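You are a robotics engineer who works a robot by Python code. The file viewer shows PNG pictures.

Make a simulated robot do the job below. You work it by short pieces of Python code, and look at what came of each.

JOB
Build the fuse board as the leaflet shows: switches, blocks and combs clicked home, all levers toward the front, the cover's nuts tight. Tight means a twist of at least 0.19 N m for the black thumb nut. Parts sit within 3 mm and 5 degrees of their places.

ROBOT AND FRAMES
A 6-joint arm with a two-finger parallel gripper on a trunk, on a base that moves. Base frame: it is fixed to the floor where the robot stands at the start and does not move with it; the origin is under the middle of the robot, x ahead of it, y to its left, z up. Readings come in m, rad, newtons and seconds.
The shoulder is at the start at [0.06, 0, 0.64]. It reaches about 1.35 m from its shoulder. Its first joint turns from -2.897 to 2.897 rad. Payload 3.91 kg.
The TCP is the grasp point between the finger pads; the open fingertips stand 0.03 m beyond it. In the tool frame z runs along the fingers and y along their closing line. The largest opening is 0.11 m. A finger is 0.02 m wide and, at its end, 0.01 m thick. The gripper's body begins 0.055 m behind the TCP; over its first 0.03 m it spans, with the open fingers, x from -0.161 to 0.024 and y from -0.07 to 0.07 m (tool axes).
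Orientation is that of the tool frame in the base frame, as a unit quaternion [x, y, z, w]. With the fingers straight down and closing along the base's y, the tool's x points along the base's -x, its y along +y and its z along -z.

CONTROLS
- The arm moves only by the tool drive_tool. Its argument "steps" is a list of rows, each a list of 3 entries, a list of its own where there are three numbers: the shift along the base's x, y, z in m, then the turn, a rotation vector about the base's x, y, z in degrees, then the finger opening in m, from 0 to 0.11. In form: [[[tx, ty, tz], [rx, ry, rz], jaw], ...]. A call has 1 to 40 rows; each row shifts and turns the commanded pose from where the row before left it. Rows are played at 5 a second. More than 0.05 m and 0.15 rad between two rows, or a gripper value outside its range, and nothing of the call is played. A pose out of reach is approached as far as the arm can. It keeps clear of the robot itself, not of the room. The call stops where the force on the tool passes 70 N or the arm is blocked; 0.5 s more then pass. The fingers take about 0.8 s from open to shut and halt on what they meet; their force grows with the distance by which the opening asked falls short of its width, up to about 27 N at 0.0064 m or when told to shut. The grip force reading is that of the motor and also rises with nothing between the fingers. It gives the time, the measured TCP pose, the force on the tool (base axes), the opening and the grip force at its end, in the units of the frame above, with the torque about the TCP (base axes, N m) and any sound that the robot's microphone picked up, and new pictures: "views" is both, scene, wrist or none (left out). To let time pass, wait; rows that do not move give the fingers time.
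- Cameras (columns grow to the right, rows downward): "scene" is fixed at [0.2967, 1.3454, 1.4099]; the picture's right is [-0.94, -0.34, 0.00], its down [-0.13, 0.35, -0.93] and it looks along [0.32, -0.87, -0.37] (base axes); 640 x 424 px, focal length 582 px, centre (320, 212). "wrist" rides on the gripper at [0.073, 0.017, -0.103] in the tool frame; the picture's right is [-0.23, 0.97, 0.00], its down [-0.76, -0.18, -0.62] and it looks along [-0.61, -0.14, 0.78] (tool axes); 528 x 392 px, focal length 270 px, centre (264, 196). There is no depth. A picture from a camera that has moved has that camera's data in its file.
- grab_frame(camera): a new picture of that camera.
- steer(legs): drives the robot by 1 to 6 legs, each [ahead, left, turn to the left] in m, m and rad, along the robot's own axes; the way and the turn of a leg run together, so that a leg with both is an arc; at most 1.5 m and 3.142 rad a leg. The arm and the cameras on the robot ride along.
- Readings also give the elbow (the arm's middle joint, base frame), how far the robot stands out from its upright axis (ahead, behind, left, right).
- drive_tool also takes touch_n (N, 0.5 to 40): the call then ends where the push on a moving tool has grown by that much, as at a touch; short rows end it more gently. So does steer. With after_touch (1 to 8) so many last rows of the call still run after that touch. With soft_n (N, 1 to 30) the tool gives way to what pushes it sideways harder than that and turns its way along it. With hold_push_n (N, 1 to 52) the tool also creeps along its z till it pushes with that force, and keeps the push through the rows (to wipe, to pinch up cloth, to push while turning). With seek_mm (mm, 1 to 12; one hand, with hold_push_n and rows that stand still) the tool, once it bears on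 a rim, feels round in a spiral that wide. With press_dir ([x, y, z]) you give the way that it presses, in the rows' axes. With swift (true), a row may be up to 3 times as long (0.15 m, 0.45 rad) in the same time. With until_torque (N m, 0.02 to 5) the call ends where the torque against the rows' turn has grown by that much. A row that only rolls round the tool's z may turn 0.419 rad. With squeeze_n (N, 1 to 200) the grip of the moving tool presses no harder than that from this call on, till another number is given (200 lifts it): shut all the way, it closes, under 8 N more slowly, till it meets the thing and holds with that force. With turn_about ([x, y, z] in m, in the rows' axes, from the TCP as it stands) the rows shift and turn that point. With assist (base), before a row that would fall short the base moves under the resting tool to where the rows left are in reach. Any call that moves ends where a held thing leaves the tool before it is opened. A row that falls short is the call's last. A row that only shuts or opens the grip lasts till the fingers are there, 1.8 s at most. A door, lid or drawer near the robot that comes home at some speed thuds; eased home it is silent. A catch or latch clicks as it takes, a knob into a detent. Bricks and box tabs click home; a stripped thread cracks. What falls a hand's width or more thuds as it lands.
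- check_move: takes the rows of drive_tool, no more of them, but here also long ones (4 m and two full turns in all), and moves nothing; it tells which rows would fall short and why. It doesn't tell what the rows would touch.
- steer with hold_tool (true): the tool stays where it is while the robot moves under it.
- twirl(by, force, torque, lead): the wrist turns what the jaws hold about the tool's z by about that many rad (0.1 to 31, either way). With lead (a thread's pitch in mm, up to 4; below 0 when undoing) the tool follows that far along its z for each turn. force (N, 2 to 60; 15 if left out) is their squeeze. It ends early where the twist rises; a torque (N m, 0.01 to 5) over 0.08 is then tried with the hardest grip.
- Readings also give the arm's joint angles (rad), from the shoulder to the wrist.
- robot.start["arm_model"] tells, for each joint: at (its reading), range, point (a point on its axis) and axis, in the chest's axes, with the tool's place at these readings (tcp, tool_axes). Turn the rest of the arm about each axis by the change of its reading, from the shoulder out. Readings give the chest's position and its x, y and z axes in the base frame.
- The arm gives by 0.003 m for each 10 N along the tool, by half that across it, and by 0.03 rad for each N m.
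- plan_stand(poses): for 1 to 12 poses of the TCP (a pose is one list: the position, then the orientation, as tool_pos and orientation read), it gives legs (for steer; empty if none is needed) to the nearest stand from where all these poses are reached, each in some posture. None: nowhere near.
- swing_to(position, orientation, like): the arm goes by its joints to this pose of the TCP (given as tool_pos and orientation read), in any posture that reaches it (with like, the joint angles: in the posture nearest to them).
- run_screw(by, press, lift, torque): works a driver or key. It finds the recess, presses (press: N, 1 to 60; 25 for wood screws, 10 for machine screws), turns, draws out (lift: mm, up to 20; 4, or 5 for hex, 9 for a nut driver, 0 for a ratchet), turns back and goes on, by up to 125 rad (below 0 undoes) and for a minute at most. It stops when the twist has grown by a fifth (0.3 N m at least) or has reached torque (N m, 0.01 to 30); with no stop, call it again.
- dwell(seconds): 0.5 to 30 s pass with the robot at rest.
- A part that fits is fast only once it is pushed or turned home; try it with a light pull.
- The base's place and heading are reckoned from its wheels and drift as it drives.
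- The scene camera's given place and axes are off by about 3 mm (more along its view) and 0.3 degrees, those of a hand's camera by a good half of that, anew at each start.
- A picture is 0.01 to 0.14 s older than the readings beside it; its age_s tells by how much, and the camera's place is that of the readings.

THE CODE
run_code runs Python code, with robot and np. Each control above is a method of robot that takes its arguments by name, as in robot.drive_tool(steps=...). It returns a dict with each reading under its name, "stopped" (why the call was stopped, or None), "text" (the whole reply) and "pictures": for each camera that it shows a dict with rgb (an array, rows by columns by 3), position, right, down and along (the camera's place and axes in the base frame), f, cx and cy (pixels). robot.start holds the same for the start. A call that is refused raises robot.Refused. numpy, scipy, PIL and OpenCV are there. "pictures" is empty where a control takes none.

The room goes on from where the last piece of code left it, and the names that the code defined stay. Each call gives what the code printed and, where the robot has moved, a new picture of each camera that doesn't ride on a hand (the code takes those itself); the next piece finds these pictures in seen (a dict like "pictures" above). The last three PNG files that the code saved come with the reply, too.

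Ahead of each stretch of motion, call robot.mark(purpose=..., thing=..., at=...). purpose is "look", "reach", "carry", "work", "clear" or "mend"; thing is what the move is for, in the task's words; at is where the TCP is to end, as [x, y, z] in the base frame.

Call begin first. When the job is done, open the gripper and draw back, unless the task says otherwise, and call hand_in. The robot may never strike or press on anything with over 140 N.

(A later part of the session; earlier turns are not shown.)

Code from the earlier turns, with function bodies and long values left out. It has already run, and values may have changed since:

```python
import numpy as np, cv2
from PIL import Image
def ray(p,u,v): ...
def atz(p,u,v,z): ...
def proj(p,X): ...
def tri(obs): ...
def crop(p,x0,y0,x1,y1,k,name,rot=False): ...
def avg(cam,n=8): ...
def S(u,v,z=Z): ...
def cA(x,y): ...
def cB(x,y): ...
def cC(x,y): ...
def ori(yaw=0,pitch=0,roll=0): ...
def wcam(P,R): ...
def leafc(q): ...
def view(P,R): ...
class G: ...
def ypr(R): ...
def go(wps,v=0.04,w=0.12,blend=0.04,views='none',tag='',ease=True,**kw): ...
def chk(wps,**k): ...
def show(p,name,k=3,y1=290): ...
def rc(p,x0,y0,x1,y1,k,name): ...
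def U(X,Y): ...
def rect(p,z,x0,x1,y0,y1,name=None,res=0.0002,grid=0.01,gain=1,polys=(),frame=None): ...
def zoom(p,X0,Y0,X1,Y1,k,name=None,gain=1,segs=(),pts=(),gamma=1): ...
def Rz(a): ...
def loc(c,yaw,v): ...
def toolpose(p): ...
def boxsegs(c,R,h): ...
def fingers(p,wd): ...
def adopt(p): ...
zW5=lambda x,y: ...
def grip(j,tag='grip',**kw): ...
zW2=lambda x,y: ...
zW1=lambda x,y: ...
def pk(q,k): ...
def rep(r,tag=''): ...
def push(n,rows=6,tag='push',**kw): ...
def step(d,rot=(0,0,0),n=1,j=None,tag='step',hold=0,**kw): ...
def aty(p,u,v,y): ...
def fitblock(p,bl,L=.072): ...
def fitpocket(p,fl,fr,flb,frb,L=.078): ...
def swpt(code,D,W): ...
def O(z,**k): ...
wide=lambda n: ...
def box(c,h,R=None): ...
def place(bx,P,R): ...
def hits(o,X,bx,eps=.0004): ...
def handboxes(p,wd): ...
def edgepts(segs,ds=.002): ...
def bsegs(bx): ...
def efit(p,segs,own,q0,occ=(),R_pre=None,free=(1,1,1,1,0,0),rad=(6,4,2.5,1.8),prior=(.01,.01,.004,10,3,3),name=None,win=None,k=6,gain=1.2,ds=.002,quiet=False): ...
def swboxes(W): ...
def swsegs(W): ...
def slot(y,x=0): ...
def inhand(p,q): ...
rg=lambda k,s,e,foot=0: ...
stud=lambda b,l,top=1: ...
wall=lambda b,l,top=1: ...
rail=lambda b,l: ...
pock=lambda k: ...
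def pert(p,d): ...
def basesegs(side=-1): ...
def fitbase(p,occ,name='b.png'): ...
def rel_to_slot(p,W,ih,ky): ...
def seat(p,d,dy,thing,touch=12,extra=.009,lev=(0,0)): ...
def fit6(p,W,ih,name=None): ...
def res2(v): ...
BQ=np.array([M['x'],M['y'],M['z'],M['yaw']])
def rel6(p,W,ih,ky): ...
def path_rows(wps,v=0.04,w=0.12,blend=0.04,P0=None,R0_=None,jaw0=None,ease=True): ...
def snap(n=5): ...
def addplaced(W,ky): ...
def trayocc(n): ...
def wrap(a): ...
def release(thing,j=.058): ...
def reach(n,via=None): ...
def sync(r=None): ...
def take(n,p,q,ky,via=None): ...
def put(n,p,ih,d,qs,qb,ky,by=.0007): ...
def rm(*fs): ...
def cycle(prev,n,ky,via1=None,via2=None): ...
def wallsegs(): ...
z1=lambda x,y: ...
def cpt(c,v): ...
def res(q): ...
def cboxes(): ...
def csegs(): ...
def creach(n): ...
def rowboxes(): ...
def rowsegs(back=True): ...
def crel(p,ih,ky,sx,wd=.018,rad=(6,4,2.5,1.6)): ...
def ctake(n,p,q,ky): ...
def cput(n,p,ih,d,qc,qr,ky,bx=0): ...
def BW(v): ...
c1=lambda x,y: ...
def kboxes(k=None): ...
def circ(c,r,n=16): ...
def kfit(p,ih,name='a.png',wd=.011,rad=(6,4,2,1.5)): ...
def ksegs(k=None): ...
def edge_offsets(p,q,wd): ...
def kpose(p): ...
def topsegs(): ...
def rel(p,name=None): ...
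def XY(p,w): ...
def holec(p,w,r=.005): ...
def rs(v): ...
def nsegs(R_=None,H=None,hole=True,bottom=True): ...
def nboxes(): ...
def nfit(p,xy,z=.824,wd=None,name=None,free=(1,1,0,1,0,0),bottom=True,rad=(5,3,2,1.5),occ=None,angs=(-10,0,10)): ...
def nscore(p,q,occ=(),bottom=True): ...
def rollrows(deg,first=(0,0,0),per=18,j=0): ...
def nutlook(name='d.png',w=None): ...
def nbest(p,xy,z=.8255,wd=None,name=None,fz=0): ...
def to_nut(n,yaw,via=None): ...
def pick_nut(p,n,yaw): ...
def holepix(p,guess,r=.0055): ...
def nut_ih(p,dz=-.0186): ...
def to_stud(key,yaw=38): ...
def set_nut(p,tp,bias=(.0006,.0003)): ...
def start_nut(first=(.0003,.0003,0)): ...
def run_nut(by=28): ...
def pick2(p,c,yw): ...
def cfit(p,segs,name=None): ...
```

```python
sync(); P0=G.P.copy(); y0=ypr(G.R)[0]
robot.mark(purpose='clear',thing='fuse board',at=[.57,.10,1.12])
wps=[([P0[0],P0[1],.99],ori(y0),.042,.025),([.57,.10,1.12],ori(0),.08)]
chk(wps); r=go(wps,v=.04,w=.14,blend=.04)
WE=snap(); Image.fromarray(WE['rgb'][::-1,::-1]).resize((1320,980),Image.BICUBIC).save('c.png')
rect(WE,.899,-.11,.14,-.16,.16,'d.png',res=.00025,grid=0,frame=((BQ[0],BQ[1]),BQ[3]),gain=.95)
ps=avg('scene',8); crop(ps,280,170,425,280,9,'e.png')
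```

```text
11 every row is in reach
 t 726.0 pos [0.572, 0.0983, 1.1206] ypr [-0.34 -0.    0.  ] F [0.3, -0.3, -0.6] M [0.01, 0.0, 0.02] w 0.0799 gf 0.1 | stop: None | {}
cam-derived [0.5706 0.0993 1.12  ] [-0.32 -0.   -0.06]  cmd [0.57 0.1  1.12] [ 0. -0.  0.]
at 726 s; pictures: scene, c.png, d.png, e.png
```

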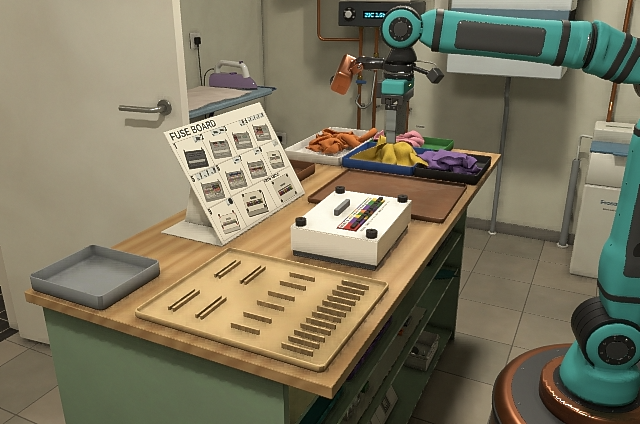

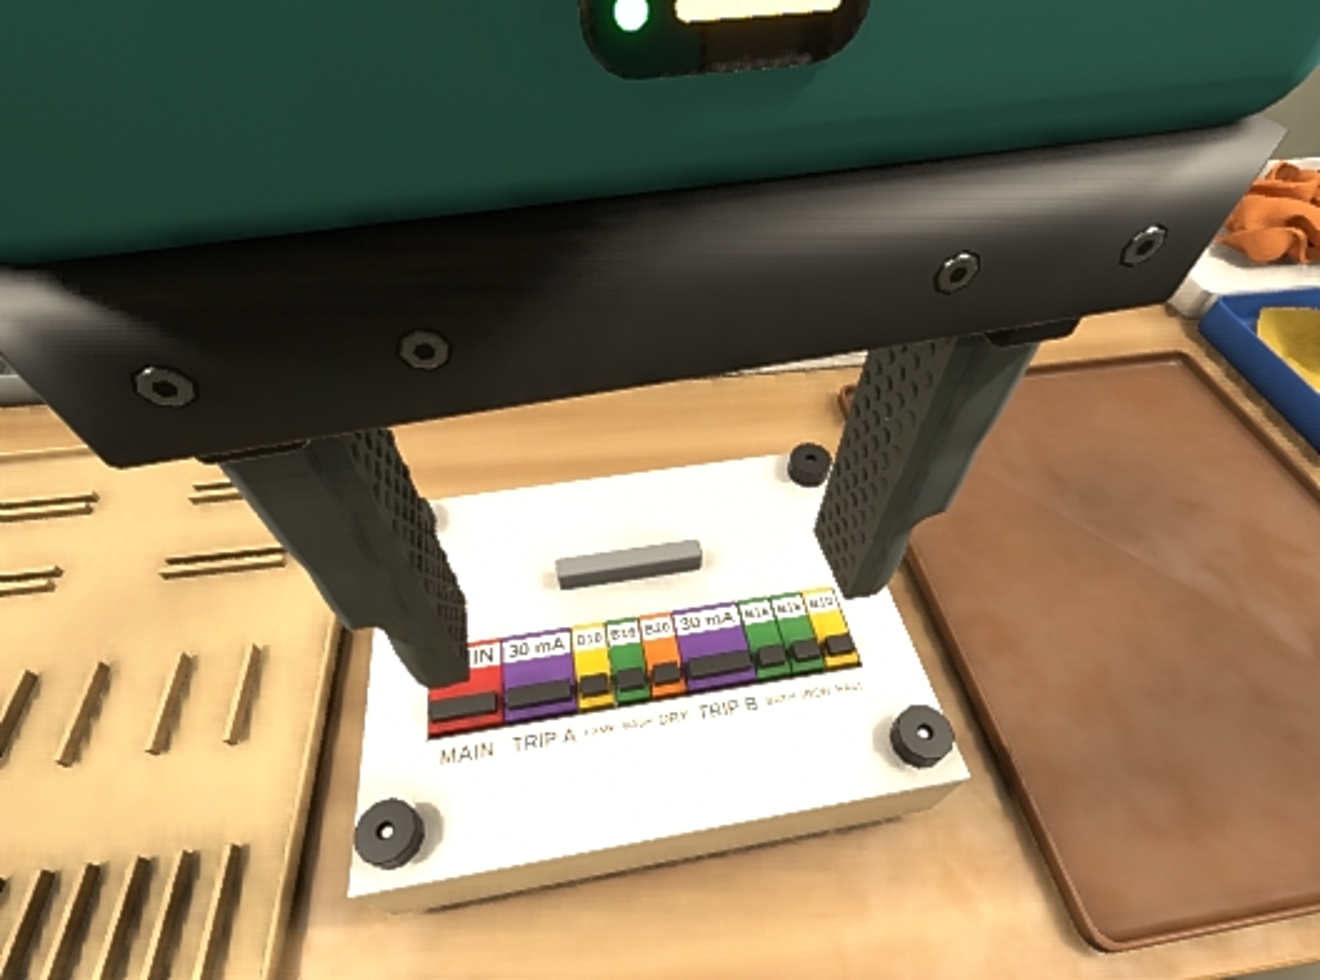

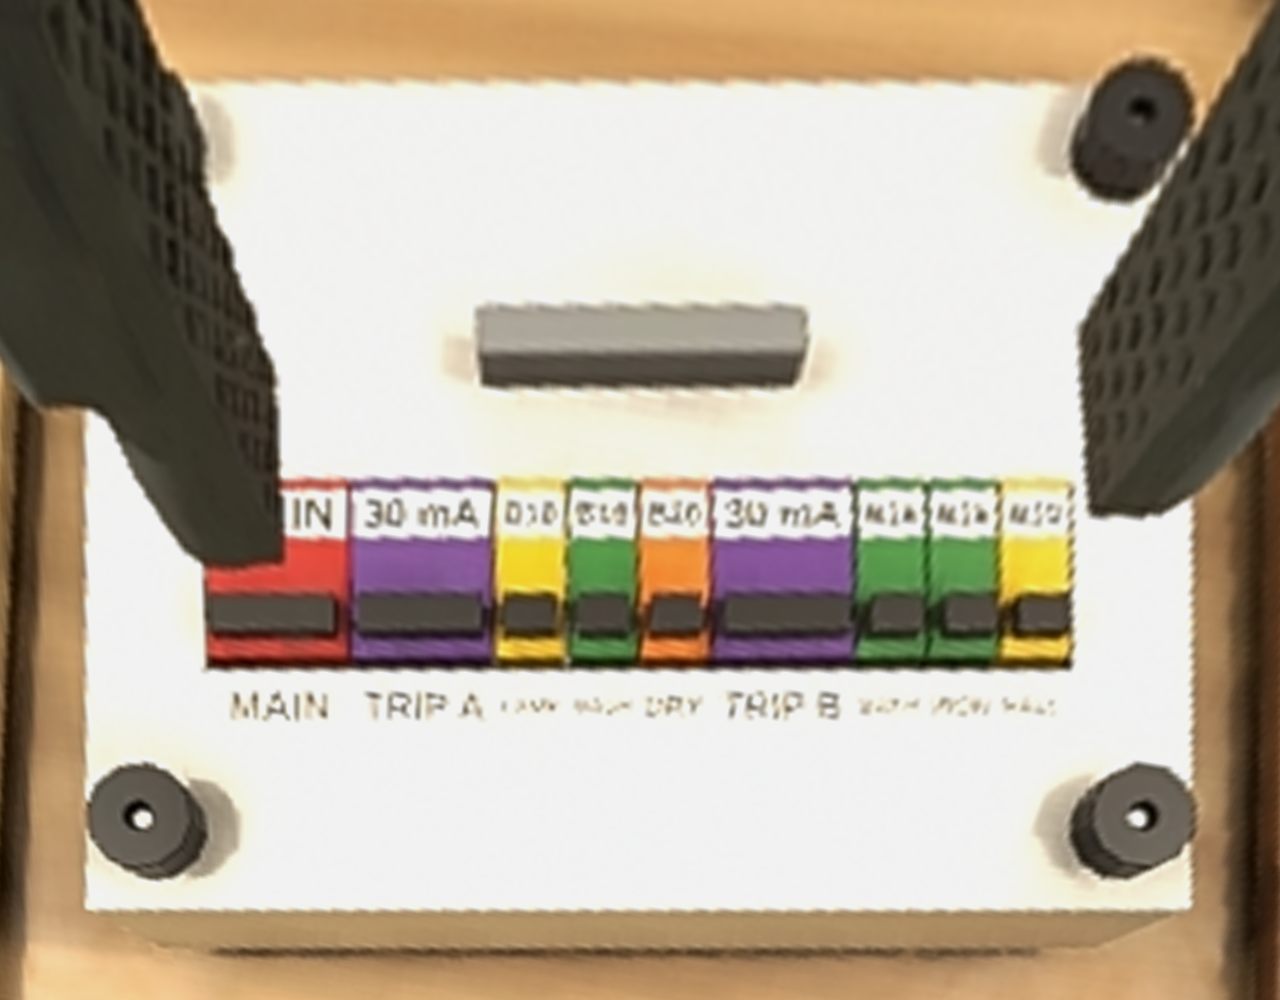

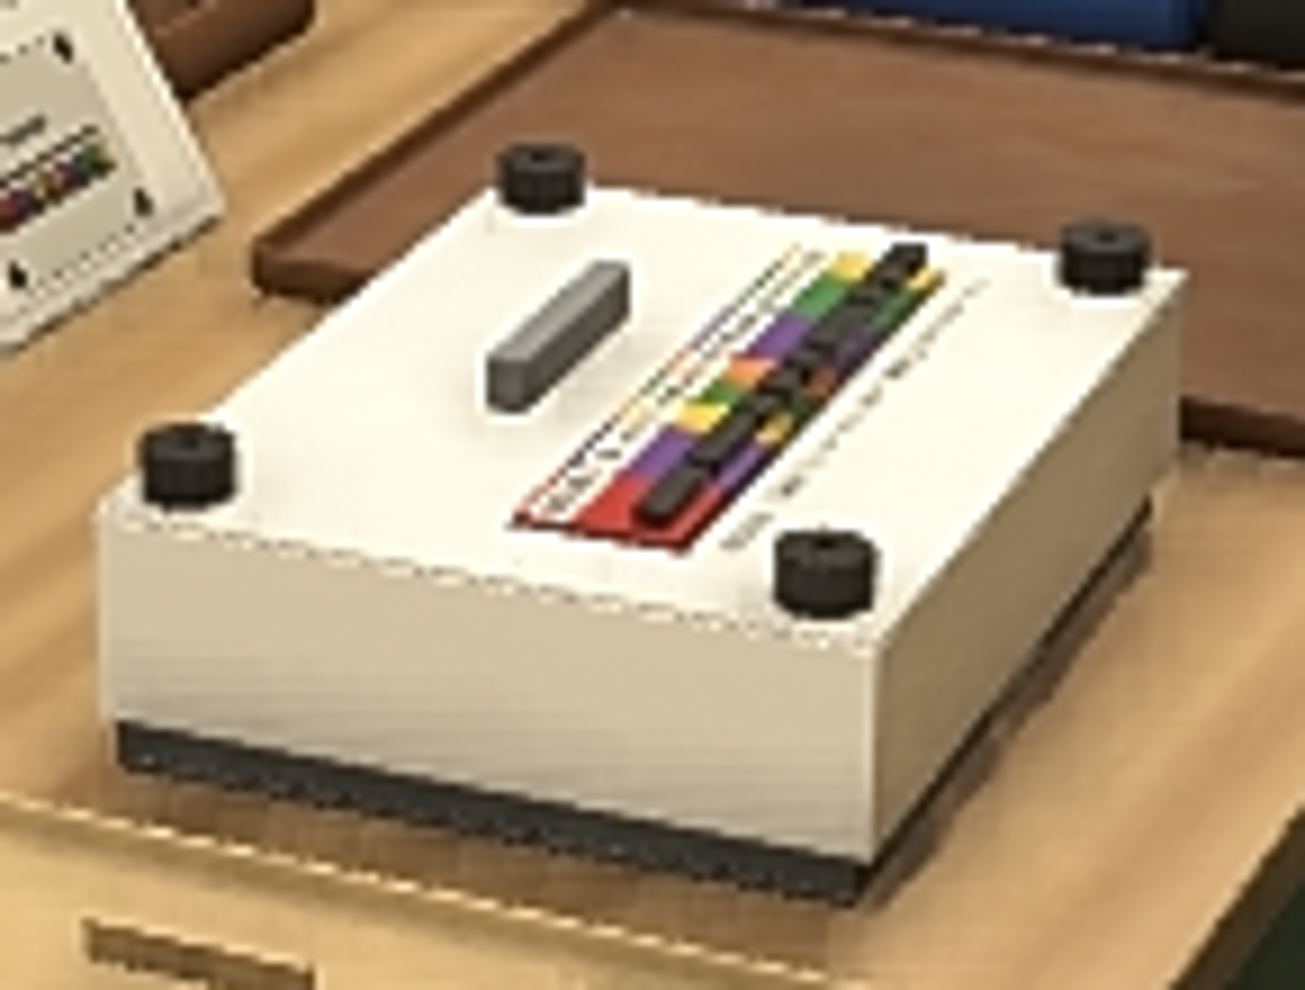

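```python
a=robot.start['pictures']['scene']['rgb']; b=ps['rgb']
Image.fromarray(np.vstack([a[80:410,:520],np.asarray(b,np.uint8)[80:410,:520]])).resize((1040,1320),Image.BICUBIC).save('c.png')
```

```text
at 726 s; pictures: c.png
```

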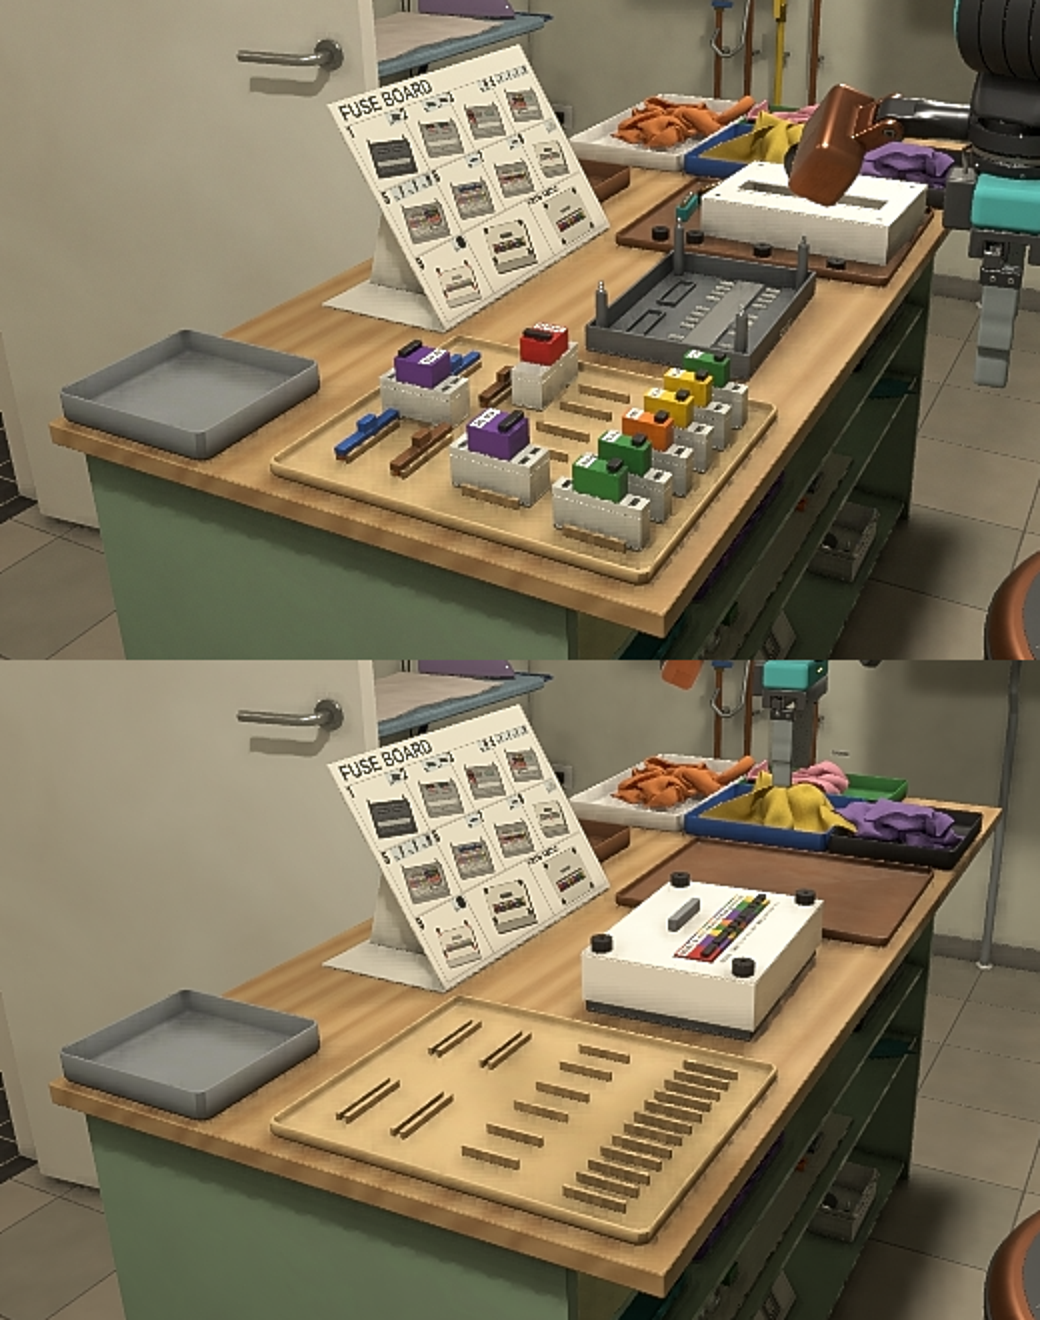

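Request:
hand_in()

```text
Handed in.
```

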